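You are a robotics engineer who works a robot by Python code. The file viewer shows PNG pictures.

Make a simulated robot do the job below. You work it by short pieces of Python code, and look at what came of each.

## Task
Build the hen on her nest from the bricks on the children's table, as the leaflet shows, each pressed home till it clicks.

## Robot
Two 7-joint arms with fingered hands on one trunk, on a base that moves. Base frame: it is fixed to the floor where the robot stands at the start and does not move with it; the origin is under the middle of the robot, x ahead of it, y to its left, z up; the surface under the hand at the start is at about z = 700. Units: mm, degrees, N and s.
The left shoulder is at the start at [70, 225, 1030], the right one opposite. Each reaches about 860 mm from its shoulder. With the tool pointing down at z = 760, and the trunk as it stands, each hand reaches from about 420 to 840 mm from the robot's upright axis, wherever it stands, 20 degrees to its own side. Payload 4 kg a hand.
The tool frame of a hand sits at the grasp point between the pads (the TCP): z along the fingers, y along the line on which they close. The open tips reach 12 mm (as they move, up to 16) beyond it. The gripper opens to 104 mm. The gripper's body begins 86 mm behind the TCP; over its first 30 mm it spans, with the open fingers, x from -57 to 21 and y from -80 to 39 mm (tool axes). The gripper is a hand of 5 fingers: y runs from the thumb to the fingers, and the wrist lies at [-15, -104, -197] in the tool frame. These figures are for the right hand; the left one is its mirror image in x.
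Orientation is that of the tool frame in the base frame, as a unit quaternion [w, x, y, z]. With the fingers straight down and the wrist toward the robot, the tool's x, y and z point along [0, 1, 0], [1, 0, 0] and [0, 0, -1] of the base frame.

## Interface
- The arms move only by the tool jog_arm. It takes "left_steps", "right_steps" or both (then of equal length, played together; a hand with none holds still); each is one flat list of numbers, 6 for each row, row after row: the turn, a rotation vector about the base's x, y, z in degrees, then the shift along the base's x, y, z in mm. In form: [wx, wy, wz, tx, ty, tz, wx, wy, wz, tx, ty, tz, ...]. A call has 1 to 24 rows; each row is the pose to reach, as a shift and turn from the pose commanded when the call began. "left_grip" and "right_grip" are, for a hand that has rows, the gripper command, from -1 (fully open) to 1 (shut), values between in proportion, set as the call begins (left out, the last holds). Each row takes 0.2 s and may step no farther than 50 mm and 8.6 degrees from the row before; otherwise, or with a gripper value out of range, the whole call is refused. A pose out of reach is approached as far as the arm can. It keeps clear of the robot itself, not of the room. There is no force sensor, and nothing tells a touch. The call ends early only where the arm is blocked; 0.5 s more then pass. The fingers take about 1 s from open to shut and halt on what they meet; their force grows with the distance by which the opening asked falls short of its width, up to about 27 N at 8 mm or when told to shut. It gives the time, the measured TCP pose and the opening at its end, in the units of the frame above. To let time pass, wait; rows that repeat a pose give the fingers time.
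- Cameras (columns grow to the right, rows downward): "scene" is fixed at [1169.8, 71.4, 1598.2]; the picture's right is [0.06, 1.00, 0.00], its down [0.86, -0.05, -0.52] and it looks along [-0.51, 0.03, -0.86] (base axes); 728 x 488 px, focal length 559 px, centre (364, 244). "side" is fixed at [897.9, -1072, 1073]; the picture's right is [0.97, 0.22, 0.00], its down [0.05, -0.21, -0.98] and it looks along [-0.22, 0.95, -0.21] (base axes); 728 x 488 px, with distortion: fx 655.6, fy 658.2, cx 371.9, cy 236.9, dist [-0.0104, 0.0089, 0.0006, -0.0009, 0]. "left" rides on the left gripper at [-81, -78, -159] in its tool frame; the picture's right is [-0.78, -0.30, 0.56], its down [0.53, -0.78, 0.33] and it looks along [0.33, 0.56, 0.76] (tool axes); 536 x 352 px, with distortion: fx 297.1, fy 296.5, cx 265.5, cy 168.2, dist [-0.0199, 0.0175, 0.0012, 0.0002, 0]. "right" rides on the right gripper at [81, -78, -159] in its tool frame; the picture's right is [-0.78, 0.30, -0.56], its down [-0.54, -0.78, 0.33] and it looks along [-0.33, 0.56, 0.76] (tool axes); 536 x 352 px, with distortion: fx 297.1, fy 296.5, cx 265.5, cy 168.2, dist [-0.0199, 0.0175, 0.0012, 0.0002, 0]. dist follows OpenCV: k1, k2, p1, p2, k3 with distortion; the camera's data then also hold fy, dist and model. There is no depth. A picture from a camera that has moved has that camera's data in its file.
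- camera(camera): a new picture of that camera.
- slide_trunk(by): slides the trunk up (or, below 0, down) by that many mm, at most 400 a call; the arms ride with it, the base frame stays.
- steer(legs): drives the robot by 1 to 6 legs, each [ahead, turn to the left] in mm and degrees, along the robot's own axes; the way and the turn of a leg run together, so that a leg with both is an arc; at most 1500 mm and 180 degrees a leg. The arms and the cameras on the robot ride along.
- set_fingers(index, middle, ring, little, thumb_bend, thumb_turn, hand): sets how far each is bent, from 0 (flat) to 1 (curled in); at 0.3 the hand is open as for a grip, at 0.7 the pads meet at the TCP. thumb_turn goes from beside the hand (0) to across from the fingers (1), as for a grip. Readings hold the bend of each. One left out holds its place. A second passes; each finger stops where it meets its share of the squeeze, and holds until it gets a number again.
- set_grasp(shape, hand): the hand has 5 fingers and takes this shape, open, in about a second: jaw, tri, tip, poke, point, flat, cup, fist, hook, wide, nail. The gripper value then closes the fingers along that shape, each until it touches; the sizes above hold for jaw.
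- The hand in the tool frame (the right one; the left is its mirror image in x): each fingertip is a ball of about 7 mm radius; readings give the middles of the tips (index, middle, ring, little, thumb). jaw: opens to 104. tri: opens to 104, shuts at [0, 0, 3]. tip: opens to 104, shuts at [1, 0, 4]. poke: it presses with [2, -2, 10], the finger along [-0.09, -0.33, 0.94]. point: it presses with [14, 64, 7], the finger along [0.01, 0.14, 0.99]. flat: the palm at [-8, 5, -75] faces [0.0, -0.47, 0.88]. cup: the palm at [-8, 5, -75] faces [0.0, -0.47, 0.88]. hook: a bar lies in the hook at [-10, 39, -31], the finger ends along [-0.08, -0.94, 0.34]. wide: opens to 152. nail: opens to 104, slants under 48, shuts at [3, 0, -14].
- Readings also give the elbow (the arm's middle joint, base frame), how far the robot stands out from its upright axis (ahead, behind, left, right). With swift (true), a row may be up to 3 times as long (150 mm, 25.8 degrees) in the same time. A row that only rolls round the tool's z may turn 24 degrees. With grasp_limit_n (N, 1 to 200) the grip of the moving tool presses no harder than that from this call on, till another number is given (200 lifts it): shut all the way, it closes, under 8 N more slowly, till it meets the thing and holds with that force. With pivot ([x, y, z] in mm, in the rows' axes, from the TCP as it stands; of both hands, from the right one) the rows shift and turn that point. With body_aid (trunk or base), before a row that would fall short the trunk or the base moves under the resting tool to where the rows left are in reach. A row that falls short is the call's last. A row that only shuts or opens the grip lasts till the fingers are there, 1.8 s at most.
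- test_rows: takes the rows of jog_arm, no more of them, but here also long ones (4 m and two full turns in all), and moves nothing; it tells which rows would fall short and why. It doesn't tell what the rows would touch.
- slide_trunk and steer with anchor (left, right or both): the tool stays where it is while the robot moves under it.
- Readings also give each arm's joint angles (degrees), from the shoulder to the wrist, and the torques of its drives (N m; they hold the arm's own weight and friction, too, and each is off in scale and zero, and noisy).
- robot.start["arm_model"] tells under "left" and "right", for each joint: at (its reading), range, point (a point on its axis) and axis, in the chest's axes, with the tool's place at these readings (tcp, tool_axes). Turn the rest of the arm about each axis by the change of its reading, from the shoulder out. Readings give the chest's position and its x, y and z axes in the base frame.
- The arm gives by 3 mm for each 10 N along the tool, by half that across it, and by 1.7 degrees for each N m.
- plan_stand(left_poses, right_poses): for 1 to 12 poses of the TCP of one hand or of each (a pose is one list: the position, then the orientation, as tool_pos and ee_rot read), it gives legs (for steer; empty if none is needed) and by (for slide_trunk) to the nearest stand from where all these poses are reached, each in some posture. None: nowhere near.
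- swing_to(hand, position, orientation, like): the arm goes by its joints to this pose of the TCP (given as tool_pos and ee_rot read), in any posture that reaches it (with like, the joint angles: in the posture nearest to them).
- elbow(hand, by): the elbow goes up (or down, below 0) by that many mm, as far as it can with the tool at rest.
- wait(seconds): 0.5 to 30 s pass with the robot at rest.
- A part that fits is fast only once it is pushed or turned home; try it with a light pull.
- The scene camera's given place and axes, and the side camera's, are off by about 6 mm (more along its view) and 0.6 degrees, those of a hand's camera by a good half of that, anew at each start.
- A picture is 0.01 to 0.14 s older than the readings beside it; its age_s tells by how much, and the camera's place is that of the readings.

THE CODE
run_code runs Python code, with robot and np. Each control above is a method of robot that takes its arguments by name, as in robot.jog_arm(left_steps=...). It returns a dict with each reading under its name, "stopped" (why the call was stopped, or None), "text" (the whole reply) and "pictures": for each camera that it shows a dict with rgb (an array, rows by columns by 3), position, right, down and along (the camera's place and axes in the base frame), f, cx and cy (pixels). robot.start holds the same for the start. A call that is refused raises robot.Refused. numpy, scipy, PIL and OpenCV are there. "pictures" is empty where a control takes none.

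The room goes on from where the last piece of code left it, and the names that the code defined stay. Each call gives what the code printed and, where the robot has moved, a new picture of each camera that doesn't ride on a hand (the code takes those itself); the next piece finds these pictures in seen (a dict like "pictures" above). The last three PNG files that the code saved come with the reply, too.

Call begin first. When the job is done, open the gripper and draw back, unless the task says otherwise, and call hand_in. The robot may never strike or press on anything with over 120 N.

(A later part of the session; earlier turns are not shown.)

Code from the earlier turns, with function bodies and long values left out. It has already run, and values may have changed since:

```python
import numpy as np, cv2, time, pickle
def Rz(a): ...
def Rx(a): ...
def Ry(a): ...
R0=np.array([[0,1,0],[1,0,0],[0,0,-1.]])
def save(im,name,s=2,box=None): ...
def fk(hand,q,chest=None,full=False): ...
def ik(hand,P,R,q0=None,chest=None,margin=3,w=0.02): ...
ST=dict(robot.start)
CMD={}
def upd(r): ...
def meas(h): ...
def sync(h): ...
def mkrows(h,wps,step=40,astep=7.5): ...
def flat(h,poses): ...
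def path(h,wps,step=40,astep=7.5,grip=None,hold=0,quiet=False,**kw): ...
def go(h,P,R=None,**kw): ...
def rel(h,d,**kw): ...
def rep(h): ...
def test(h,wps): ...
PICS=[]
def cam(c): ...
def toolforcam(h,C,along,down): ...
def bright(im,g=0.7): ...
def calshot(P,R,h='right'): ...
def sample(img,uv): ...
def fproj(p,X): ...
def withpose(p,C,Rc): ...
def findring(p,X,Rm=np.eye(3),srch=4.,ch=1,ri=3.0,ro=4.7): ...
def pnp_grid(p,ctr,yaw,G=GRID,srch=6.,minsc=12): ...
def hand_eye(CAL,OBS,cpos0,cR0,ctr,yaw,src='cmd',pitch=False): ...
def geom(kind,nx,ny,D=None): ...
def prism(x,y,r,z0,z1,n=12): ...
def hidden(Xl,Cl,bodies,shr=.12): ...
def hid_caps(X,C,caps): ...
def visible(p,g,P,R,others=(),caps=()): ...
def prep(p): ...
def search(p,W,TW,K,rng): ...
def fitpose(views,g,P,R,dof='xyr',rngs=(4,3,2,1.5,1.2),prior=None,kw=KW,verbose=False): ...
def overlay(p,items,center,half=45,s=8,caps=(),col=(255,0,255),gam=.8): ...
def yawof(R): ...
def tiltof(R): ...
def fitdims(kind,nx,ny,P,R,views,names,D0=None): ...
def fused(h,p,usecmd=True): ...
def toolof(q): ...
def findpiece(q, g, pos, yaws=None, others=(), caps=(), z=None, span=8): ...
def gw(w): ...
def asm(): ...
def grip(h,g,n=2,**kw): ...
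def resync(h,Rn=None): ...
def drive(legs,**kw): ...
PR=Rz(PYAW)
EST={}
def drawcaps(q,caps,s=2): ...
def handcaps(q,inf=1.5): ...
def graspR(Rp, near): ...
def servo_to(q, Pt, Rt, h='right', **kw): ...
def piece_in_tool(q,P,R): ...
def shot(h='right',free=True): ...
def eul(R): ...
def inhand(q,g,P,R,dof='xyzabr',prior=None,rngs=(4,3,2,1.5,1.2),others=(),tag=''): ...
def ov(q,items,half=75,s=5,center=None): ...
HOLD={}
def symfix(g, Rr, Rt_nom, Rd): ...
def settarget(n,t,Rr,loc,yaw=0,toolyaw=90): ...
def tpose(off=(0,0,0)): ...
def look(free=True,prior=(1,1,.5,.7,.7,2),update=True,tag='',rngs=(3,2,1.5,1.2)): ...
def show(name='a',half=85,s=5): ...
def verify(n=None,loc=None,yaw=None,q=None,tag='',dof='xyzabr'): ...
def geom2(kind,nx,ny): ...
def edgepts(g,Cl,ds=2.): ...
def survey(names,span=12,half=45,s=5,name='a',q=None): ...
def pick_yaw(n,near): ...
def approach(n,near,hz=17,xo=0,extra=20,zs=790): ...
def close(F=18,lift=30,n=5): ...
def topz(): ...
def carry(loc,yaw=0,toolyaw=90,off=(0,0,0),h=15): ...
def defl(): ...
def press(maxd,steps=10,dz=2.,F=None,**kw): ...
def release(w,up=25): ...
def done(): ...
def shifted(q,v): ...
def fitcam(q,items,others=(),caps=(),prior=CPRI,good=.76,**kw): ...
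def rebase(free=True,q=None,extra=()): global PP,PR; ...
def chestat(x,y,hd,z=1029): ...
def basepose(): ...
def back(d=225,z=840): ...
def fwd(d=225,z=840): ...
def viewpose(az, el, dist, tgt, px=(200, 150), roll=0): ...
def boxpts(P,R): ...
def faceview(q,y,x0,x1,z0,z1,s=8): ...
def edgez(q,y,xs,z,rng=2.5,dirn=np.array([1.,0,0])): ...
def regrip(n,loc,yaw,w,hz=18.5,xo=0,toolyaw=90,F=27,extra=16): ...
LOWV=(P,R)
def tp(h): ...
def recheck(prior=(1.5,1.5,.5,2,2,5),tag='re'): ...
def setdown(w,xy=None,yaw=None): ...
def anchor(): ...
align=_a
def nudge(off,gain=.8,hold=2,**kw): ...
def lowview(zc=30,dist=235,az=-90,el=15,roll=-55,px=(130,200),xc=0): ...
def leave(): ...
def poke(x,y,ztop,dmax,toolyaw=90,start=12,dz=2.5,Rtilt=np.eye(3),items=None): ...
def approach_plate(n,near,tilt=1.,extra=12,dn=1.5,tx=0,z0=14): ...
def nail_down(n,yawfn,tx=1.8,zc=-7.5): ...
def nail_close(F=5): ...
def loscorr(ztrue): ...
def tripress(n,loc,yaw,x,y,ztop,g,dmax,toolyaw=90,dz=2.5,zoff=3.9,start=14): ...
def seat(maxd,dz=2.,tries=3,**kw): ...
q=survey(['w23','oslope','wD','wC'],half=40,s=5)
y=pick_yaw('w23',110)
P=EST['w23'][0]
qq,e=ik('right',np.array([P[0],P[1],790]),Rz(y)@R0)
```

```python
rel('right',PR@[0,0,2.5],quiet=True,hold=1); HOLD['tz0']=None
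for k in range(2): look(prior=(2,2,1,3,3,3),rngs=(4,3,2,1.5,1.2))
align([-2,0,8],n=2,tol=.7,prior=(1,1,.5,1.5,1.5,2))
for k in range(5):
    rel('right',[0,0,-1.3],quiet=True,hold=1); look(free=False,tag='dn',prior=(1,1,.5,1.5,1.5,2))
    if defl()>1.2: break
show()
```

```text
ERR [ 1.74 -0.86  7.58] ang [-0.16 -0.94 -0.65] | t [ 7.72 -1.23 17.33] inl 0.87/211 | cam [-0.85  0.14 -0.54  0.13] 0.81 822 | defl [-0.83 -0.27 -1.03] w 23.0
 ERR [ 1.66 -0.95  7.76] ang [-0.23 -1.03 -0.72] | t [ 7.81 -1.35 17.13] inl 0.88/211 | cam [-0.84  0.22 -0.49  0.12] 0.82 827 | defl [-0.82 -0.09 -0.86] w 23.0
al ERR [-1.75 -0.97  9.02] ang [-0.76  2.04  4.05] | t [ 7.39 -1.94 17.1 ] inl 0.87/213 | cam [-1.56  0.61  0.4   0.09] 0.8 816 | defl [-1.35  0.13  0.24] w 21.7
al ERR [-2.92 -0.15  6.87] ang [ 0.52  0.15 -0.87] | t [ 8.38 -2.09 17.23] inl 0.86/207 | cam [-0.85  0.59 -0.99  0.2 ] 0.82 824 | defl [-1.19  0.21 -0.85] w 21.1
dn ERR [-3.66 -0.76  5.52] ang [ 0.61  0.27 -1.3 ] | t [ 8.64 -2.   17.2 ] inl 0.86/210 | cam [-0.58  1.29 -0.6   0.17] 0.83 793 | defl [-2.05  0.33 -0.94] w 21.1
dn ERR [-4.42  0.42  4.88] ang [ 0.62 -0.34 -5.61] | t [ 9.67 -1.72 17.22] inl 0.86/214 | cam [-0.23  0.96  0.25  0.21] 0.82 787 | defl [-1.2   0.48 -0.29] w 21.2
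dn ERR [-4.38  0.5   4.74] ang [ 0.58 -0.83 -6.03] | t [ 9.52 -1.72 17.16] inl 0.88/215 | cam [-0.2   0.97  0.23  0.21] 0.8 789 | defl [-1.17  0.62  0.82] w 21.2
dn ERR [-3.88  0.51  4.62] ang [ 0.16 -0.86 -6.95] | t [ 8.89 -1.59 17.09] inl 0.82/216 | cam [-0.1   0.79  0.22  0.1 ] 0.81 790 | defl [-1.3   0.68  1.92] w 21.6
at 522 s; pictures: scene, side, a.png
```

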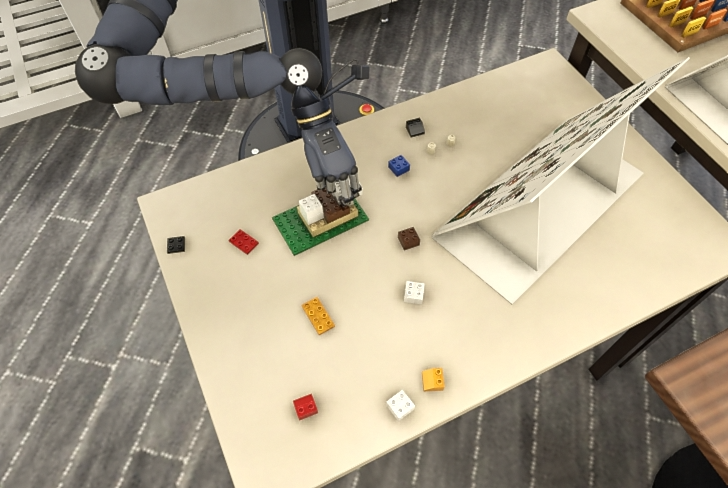

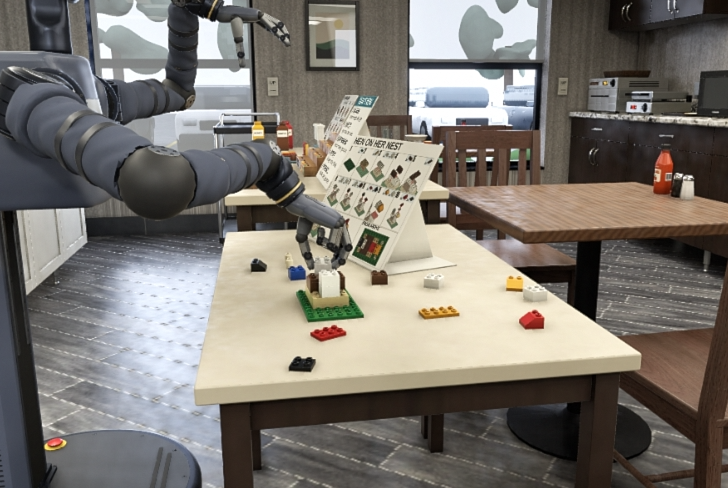

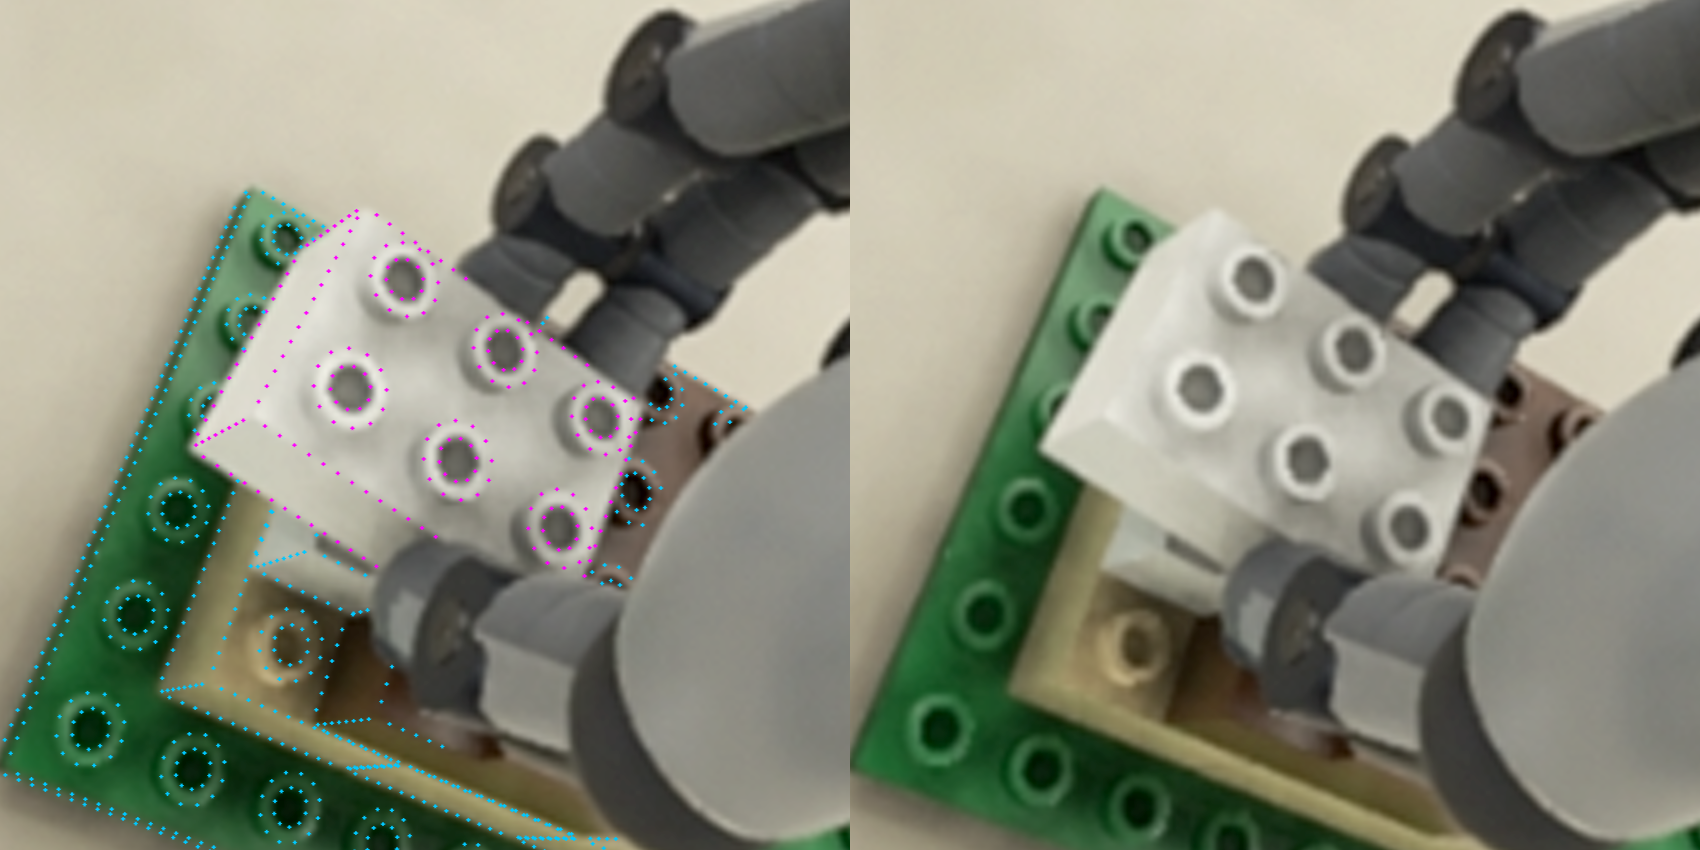

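```python
FP=(1,1,.5,1.5,1.5,3)
rel('right',[0,0,2.6],quiet=True,hold=2,grasp_limit_n=16); look(free=False,prior=FP,rngs=(5,3,2,1.5,1.2))
for k in range(3):
    upd(robot.wait(seconds=1)); look(free=False,prior=FP,rngs=(5,3,2,1.5,1.2)); print(HOLD['q']['tips'][[0,1,4]].ravel())
```

```text
ERR [-3.56 -0.27  4.87] ang [ 0.29 -0.66 -3.63] | t [ 8.42 -2.16 17.22] inl 0.86/213 | cam [-0.2   0.82  0.31  0.14] 0.84 793 | defl [-1.5   0.72 -0.27] w 23.6
 ERR [-3.41 -0.23  4.86] ang [ 0.21 -0.68 -3.03] | t [ 8.29 -2.14 17.18] inl 0.85/215 | cam [-0.14  0.81  0.36  0.15] 0.83 796 | defl [-1.47  0.7  -0.32] w 23.8
[  9.7  19.3   3.9  -9.   18.5   3.9  -0.8 -21.5   3.3]
 ERR [-3.41 -0.23  4.89] ang [ 0.29 -0.66 -2.95] | t [ 8.28 -2.11 17.2 ] inl 0.84/215 | cam [-0.2   0.82  0.41  0.13] 0.84 795 | defl [-1.5   0.71 -0.27] w 23.8
[  9.7  19.3   3.9  -9.   18.5   3.9  -0.8 -21.5   3.3]
 ERR [-3.38 -0.21  4.85] ang [ 0.24 -0.69 -2.98] | t [ 8.26 -2.13 17.2 ] inl 0.85/210 | cam [-0.17  0.82  0.37  0.12] 0.83 795 | defl [-1.47  0.72 -0.31] w 23.8
[  9.7  19.3   3.9  -9.   18.5   3.9  -0.8 -21.5   3.3]
at 526 s; pictures: scene, side
```

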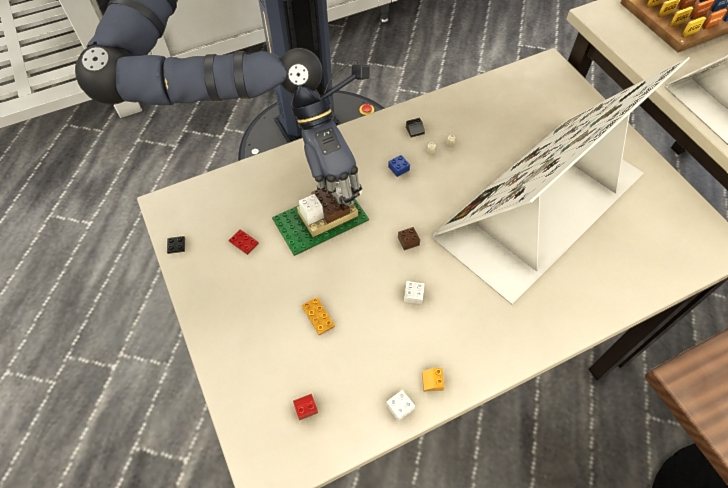

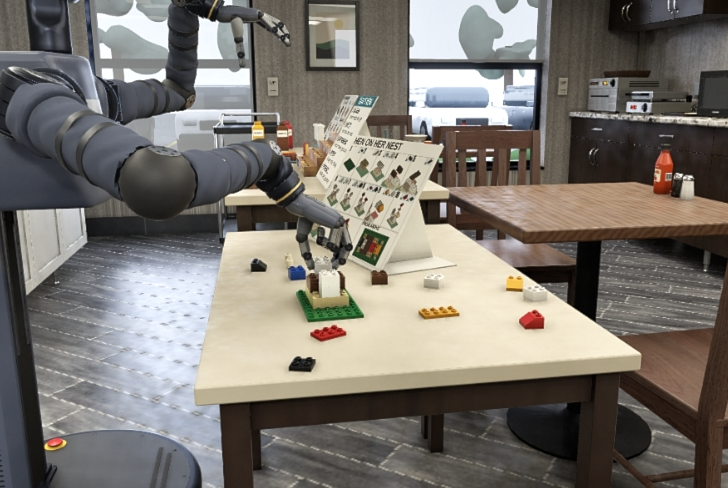

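```python
align([-1.3,0,5.2],n=2,tol=.6,prior=FP)
align([-0.2,0,5.0],n=4,tol=.45,prior=FP)
```

```text
al ERR [-0.1   0.7   5.29] ang [-0.05  0.2   0.05] | t [ 8.3  -2.14 17.19] inl 0.89/213 | cam [-1.05  0.3  -0.17  0.12] 0.82 827 | defl [-0.57  0.07 -0.2 ] w 23.8
al ERR [-0.91  0.19  5.08] ang [-0.07 -0.13 -0.13] | t [ 8.3  -2.14 17.2 ] inl 0.85/215 | cam [0.3  0.26 0.18 0.06] 0.82 813 | defl [-0.01 -0.05 -0.15] w 24.0
al ERR [-0.48 -0.24  4.91] ang [-0.11  0.36 -0.37] | t [ 8.51 -2.11 17.24] inl 0.87/211 | cam [-0.34 -0.23  0.05  0.1 ] 0.83 814 | defl [-0.3  -0.13 -0.11] w 23.8
at 528 s; pictures: scene, side
```

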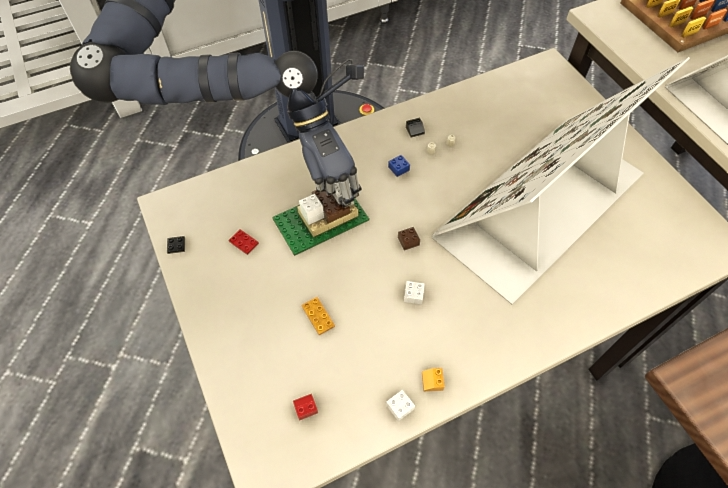

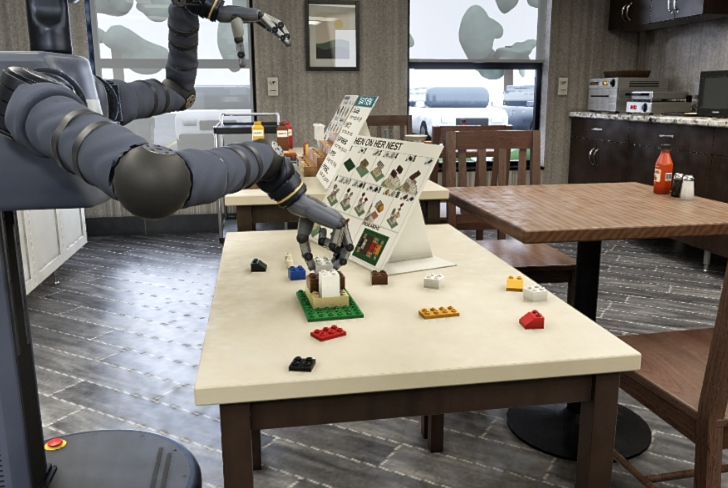

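```python
if seat(10,dz=1.6,prior=FP): release(48)
else: show()
```

```text
pr ERR [-0.22 -0.23  4.13] ang [0.06 0.11 0.1 ] | t [ 8.3  -2.06 17.23] inl 0.83/218 | cam [-0.34 -0.1   0.16  0.17] 0.83 806 | defl [-0.31 -0.21  0.7 ] w 24.2
pr ERR [-0.23 -0.25  3.83] ang [ 0.15 -0.14  0.2 ] | t [ 8.14 -2.06 17.12] inl 0.85/217 | cam [-0.08 -0.19  0.08  0.18] 0.79 811 | defl [-0.43 -0.08  1.9 ] w 24.0
pr ERR [-0.16 -0.24  3.63] ang [ 0.17 -0.52  0.18] | t [ 7.95 -2.01 17.  ] inl 0.84/212 | cam [ 0.26 -0.06 -0.4   0.13] 0.82 796 | defl [-0.54 -0.01  3.17] w 24.2
pr ERR [-0.19 -0.13  3.23] ang [ 0.3  -0.79  0.28] | t [ 7.81 -2.06 16.88] inl 0.88/210 | cam [ 0.45  0.03 -1.01  0.13] 0.8 815 | defl [-0.49  0.22  4.27] w 24.7
pr ERR [-0.2  -0.2   1.42] ang [ 0.47 -1.15  0.28] | t [ 7.7  -1.99 16.82] inl 0.86/213 | cam [-0.72  0.61  0.53  0.11] 0.81 807 | defl [-0.69  0.27  4.01] w 24.7
pr ERR [-0.15 -0.12  0.52] ang [ 0.55 -0.53  0.35] | t [ 7.87 -1.95 16.77] inl 0.85/211 | cam [-1.23  0.4   0.4   0.14] 0.8 803 | defl [-0.53  0.08  4.64] w 24.8
pr ERR [-0.14 -0.13  0.47] ang [ 0.61 -0.43  0.46] | t [ 7.87 -1.95 16.71] inl 0.86/207 | cam [-1.46  0.31  0.34  0.25] 0.82 804 | defl [-0.56  0.06  6.14] w 24.9
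pr ERR [-0.16 -0.1   0.47] ang [ 0.65 -0.48  0.32] | t [ 7.87 -1.96 16.6 ] inl 0.86/216 | cam [-1.2   0.47  0.33  0.22] 0.8 802 | defl [-0.53  0.1   7.62] w 25.0
pr ERR [-0.13  0.04  0.31] ang [ 0.68 -0.47  0.33] | t [ 7.75 -1.98 16.53] inl 0.88/211 | cam [-1.15  0.51  0.21  0.29] 0.85 794 | defl [-0.46  0.24  9.  ] w 25.2
pr ERR [-0.09  0.02  0.28] ang [ 0.56 -0.55  0.34] | t [ 7.5  -2.1  16.37] inl 0.83/211 | cam [-0.78  0.63  0.59  0.24] 0.82 777 | defl [-0.45  0.49 10.42] w 26.0
 w23 6dof [-0.15  0.03  0.73] [ 0.51 -0.56  0.33] inl 0.87 | z only 0.28 inl 0.77 | cam [ 0.15  0.06 -0.03  0.09] 0.82
at 536 s; pictures: scene, side, a.png
```

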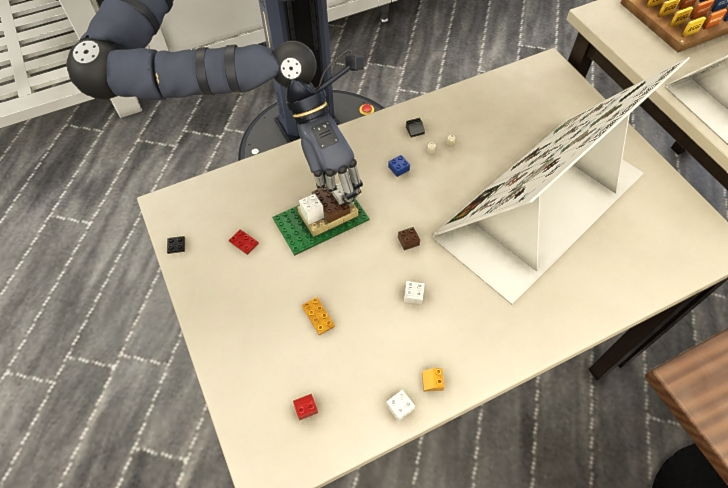

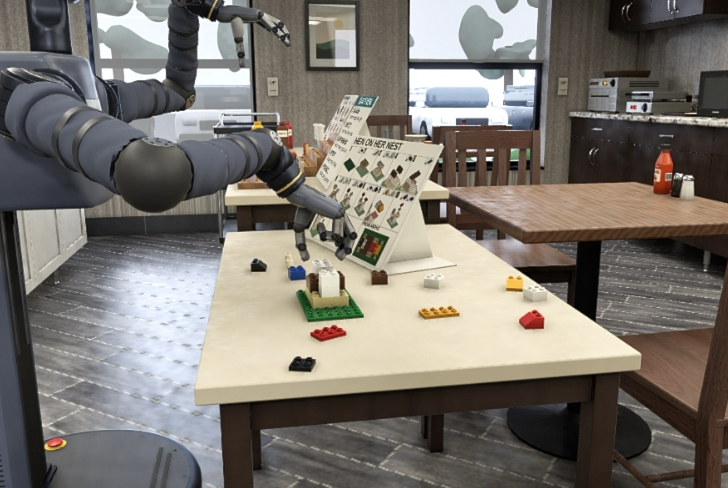

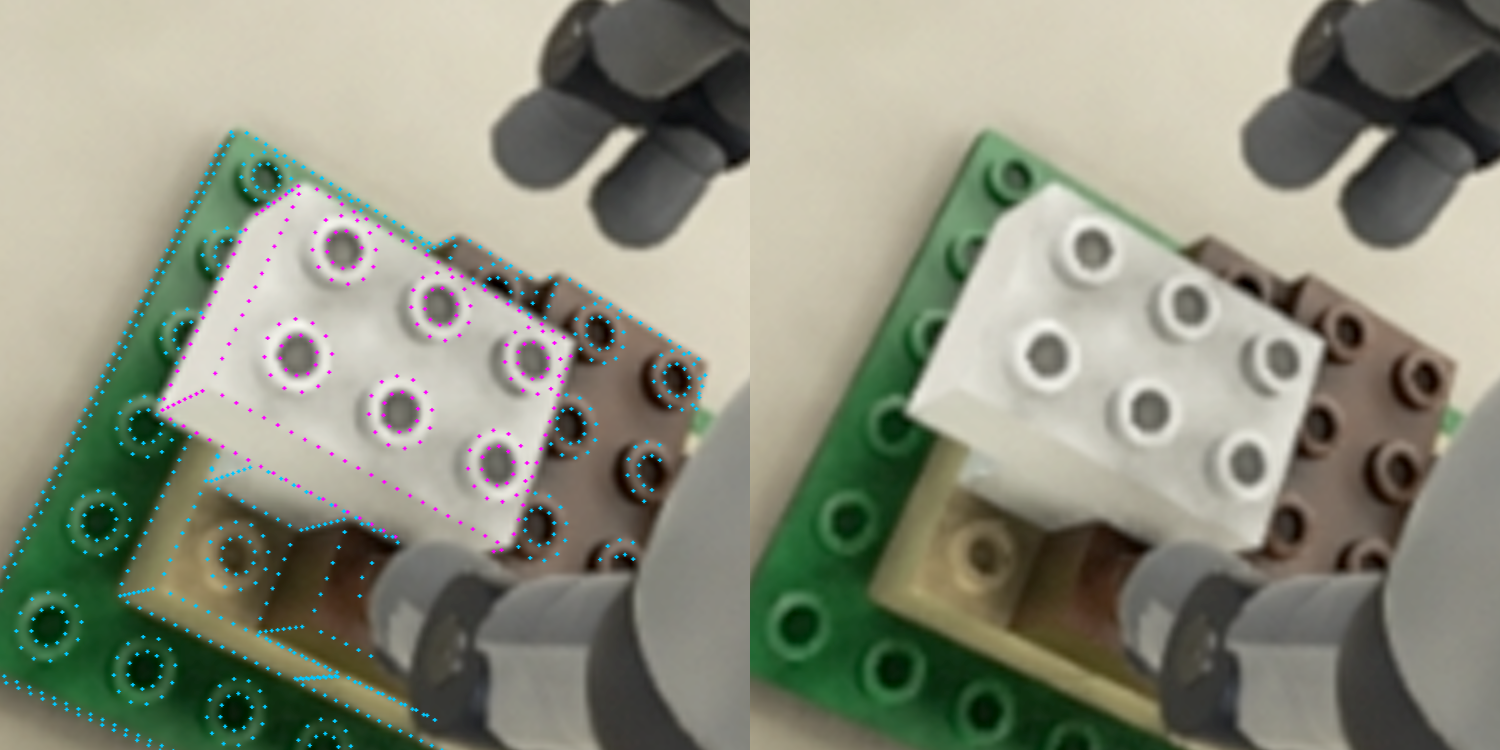

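```python
done(); rebase(); rel('right',[0,0,15],quiet=True)
tripress('w23',[-56,0,44.8],0,-47,0,68.3,.9,11,zoff=0.3)
rel('right',[0,0,20],quiet=True); rebase()
q=lowview(zc=40,dist=250,xc=-10)
def report(q,L):
    for nm,y,x0,x1,z in L:
        dz,st=edgez(q,y,np.linspace(x0,x1,11),z); print(nm,'med %.2f'%np.median(dz),np.round(dz,1),int(np.median(st)))
report(q,[('bplate top',-31.8,-30,-2,51.2),('w24 top',-15.8,4,30,44.8),('wB top',-15.8,2,30,64),('w23 top',-15.8,-78,-34,64),('w23 bottom',-15.8,-78,-66,44.8)])
save(bright(faceview(q,-16,-95,85,-15,85)),'a',1)
```

```text
plate [563.7   15.19 699.2 ] -63.25 0.82 [ 0.33  0.03 -0.16  0.   -0.06  0.09]
cam [-1.43 -0.26  0.12  0.08 -0.08  0.21] 0.82 [  9.3  10.5   4.2  -9.7  10.7   4.3  -0.3 -10.8   2.6]
tcp [0.72 0.39 1.19] defl 1.1 piece z -0.07 [ 0.16 -0.28] 0.78 [  9.3  10.5   4.2  -9.7  10.7   4.3  -0.3 -10.8   2.6]
tcp [0.5  0.7  0.94] defl 3.4 piece z -0.14 [-0.37 -0.28] 0.76 [  8.3   9.    3.8  -8.7   9.2   4.   -0.3 -10.8   2.6]
tcp [0.18 1.08 0.77] defl 5.7 piece z -0.26 [-0.19 -0.26] 0.76 [  8.3   9.    3.8  -8.1  10.2   3.7  -0.3 -10.8   2.6]
tcp [-0.71  1.09  0.57] defl 8.0 piece z -0.40 [-0.38 -0.16] 0.75 [  8.6   7.7   3.5  -9.3   9.1   3.8  -0.9 -10.9   3.5]
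tcp [-1.05  1.46  0.79] defl 10.7 piece z -0.33 [-0.46 -0.37] 0.73 [  7.9   7.8   4.5  -9.3   9.1   3.8  -0.9 -10.9   3.5]
tcp [-1.1   1.03  0.7 ] defl 13.1 piece z -0.44 [-0.84 -0.24] 0.72 [  8.7   9.5   3.7  -7.7   9.7   3.7  -0.9 -10.9   3.5]
plate [563.82  15.06 699.2 ] -63.29 0.83 [-0.14  0.12 -0.16  0.03 -0.18  0.04]
{'n': 1526, 'inl': 0.71, 'd': array([ 0.62,  0.23, -0.3 ,  0.21,  0.09,  0.17]), 'sd': array([0.16, 0.09, 0.08, 0.04, 0.06, 0.07])}
bplate top med 0.10 [ 0.1  0.1 -0.1  1.5  0.2  0.1  0.1 -0.  -0.2  0.1  0.2] 57
w24 top med 0.24 [-0.6  0.1  0.2 -0.2  0.   0.4  0.3  0.3  0.9  0.2  0.6] 7
wB top med 0.31 [0.1 1.1 1.  1.3 0.3 0.2 0.2 1.3 1.2 0.2 0.3] 31
w23 top med 0.06 [-0.  -0.1  0.9  0.1  0.1  1.   1.3  0.1 -0.  -0.1  0. ] 24
w23 bottom med 0.19 [0.1 0.1 0.1 0.1 0.1 0.2 0.2 0.2 0.3 0.3 0.3] 88
at 551 s; pictures: scene, side, b.png, a.png
```

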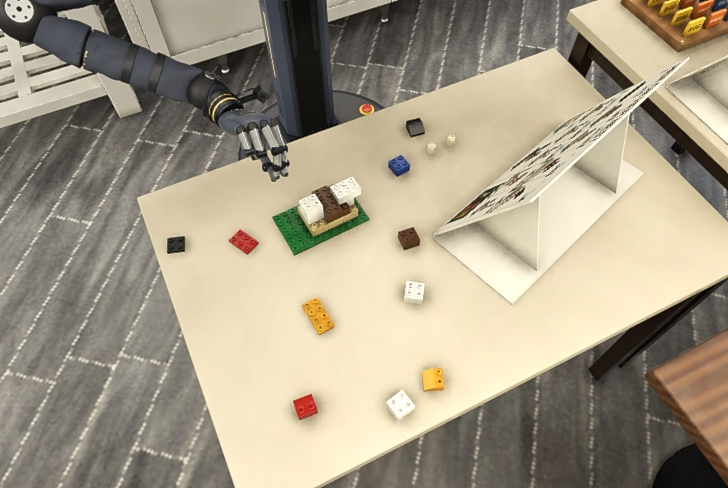

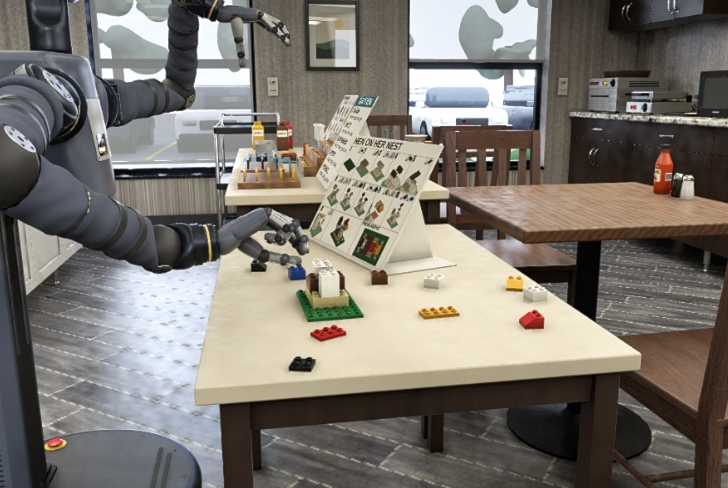

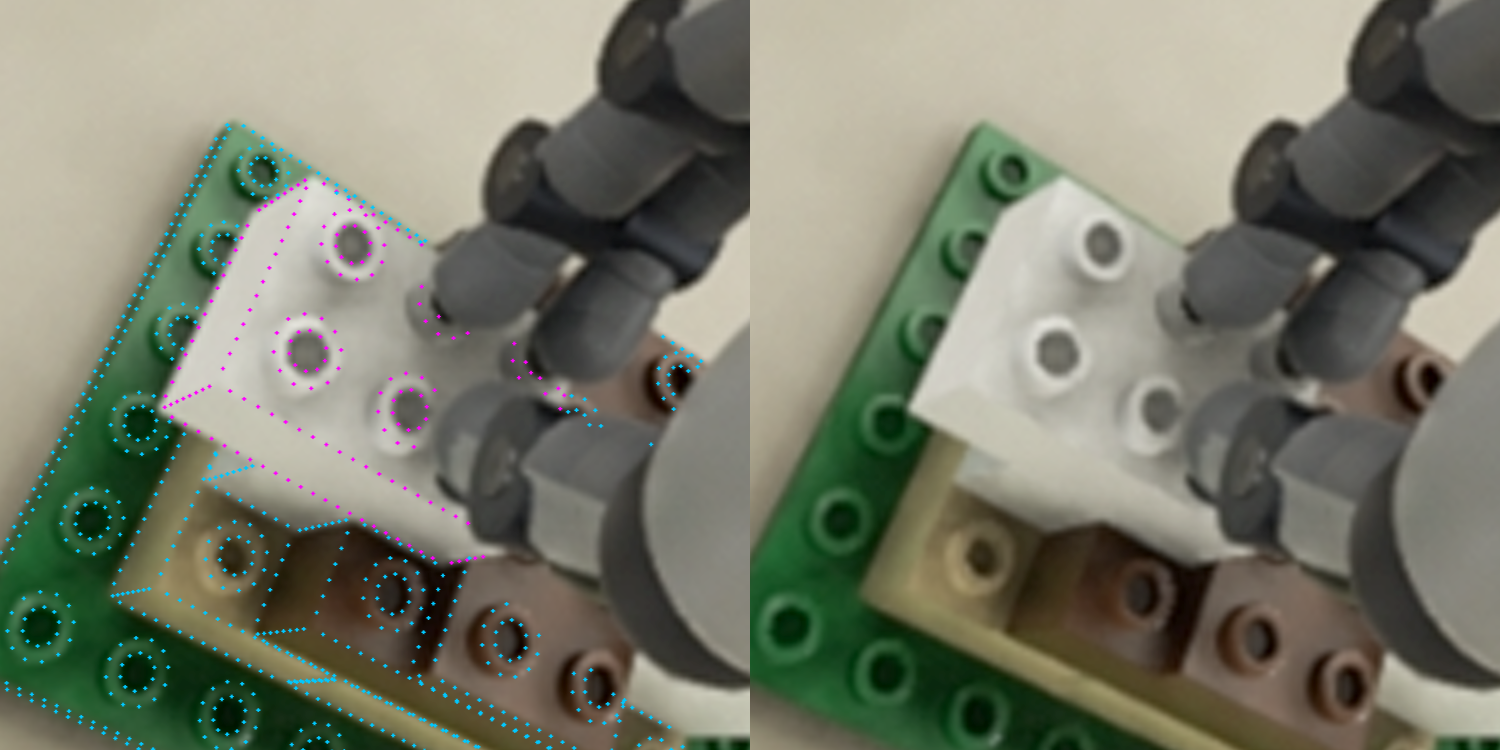

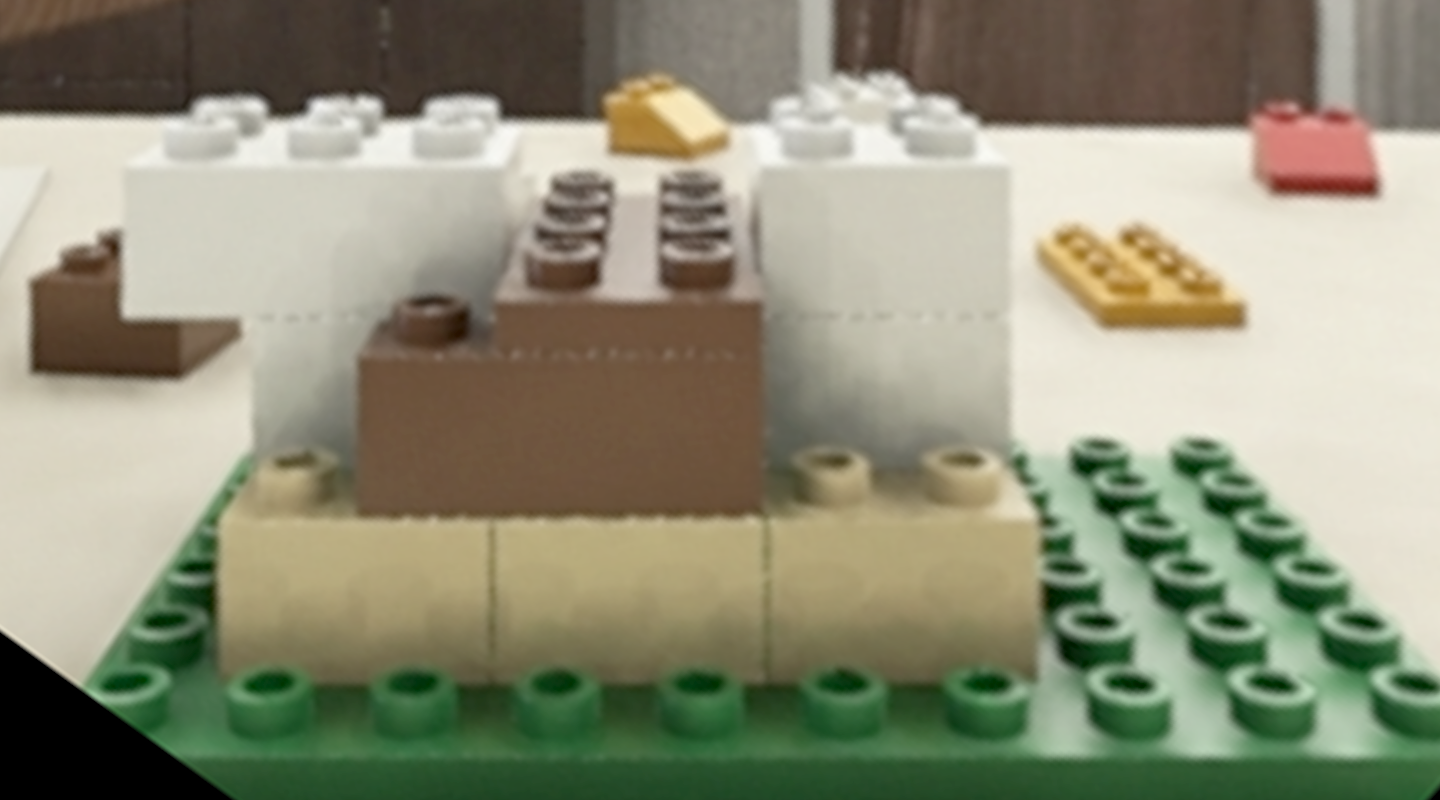

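```python
import inspect
import types
import dis
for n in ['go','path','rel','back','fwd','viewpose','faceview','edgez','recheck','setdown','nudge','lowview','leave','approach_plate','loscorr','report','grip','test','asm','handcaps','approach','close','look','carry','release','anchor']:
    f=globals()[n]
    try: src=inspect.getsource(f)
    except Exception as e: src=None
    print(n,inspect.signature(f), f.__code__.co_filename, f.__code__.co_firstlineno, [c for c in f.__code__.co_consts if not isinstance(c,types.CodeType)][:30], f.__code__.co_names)
print(LOWV)
```

```text
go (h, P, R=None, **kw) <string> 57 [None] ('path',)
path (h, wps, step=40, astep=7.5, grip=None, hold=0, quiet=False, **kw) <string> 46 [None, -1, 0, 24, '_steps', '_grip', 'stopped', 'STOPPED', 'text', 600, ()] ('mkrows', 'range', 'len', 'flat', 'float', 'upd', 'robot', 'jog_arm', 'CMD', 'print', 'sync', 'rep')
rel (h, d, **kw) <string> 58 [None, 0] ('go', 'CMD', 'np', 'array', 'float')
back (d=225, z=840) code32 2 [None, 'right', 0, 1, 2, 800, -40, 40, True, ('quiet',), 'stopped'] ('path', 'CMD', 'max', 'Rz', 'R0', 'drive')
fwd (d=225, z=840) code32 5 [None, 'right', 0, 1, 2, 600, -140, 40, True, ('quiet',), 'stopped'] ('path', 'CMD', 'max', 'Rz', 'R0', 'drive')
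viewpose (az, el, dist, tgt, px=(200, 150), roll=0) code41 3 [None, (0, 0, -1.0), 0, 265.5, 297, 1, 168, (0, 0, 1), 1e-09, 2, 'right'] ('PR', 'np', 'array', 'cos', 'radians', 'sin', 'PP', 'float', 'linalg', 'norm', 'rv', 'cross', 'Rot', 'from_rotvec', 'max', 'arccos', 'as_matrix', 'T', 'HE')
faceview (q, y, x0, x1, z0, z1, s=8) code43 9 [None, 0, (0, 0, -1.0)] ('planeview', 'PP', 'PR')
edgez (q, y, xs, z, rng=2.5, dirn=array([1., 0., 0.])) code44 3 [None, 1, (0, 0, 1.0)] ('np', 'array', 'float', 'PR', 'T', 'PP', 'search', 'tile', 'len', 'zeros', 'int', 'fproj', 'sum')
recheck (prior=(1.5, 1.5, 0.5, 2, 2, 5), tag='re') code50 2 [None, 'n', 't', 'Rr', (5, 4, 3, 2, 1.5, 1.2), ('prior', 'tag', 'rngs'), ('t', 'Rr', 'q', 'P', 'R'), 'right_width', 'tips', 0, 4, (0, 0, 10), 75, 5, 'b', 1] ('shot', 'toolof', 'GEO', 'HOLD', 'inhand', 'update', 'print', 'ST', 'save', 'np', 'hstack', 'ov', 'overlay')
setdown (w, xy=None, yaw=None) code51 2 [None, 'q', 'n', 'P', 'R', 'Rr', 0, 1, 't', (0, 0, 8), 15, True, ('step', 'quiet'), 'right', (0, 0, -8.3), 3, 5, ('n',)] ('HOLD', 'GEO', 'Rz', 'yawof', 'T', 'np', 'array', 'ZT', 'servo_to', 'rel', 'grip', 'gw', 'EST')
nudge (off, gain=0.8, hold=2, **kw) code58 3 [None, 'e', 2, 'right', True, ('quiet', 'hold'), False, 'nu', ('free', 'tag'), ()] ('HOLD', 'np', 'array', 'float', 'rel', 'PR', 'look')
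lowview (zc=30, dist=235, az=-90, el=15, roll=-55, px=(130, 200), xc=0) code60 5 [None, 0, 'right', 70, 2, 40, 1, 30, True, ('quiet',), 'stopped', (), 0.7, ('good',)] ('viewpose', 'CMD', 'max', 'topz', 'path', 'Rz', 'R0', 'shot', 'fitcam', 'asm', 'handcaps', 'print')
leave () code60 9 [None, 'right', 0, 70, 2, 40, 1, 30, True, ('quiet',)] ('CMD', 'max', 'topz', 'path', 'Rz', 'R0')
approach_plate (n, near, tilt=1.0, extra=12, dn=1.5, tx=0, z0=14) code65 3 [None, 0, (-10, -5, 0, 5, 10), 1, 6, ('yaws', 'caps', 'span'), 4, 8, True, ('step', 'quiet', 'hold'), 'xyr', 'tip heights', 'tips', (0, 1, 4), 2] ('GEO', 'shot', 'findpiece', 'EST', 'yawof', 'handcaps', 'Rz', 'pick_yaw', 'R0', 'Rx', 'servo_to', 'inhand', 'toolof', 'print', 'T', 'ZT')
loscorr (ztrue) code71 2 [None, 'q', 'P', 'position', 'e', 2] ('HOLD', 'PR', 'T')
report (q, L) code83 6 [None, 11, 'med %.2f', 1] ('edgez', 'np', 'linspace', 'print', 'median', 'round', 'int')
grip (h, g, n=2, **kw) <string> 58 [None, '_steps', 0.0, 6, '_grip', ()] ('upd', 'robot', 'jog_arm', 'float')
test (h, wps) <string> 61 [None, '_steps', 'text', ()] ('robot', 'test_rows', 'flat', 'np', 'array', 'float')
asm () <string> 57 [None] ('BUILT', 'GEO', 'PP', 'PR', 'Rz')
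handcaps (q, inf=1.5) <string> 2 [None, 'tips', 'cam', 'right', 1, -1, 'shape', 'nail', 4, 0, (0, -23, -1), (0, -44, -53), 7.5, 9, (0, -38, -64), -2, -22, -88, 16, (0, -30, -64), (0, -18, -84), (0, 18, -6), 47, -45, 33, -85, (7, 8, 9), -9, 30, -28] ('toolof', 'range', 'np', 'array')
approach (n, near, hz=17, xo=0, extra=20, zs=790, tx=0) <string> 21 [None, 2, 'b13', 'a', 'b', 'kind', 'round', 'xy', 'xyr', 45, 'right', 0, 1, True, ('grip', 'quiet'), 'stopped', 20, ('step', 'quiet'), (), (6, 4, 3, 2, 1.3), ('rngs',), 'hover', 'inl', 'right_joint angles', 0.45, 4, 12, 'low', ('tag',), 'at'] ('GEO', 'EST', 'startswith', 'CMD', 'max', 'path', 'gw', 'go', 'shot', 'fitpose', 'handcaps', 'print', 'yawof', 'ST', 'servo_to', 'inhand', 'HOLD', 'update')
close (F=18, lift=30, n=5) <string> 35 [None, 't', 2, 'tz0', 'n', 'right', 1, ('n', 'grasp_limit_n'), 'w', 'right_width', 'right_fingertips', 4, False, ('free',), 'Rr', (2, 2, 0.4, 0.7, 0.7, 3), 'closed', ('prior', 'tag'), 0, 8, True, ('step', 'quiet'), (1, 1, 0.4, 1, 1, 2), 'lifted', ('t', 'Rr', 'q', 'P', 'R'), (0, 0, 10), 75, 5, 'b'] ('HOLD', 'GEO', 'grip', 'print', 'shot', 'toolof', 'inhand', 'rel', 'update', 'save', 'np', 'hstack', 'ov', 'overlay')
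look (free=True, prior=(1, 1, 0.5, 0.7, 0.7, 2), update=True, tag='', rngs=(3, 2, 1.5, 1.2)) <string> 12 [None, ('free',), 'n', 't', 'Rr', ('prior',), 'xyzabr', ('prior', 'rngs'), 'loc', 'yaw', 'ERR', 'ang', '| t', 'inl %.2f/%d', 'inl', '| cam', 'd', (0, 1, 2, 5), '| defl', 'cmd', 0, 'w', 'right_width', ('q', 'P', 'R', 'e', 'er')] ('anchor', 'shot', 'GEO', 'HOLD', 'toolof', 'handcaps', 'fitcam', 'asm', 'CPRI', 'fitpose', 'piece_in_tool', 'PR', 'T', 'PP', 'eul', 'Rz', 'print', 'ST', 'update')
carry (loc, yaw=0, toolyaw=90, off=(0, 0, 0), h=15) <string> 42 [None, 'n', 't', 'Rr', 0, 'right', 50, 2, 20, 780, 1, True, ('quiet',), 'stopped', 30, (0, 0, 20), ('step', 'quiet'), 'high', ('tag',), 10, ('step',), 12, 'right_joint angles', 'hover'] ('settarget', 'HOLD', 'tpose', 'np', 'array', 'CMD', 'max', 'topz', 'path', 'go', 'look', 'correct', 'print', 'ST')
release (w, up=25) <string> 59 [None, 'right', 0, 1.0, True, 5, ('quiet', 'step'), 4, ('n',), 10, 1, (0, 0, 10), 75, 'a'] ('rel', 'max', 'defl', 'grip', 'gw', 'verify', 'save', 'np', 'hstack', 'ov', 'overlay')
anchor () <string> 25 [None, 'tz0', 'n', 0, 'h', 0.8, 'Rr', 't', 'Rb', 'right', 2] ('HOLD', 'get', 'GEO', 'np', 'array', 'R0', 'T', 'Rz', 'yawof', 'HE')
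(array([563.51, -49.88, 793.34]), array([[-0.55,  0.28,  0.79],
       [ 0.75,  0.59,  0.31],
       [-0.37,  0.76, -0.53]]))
at 551 s; pictures: none, as the robot has not moved
```

```python
leave()
upd(robot.elbow(hand='right',by=60)); resync('right'); rep('right')
print(ST['right_elbow'], ST['chest position'], basepose())
p=cam('scene'); save(p,'sc',2)
p2=cam('side'); save(p2,'sd',2)
print([ (i,pp['cam']) for i,pp in enumerate(PICS[:25])])
```

```text
right t=554.9 pos [537.1 -56.9 850.3] err [ 0.46 -0.13 -0.01] rot err [ 0.05 -0.06  0.01] w 4.5 q [65.9, 73.6, -64.4, 129.7, 58.0, -71.7, 51.3]
[368.0, -419.7, 1015.6] [-6.2, 0.3, 1054.4] (array([-6.2,  0.3]), 23.87347708215919)
[(0, 'right'), (1, 'right'), (2, 'right'), (3, 'right'), (4, 'right'), (5, 'right'), (6, 'right'), (7, 'right'), (8, 'right'), (9, 'right'), (10, 'right'), (11, 'right'), (12, 'right'), (13, 'right'), (14, 'right'), (15, 'right'), (16, 'right'), (17, 'right'), (18, 'right'), (19, 'side'), (20, 'right'), (21, 'side'), (22, 'right'), (23, 'side'), (24, 'left')]
at 555 s; pictures: scene, side, sc.png, sd.png
```

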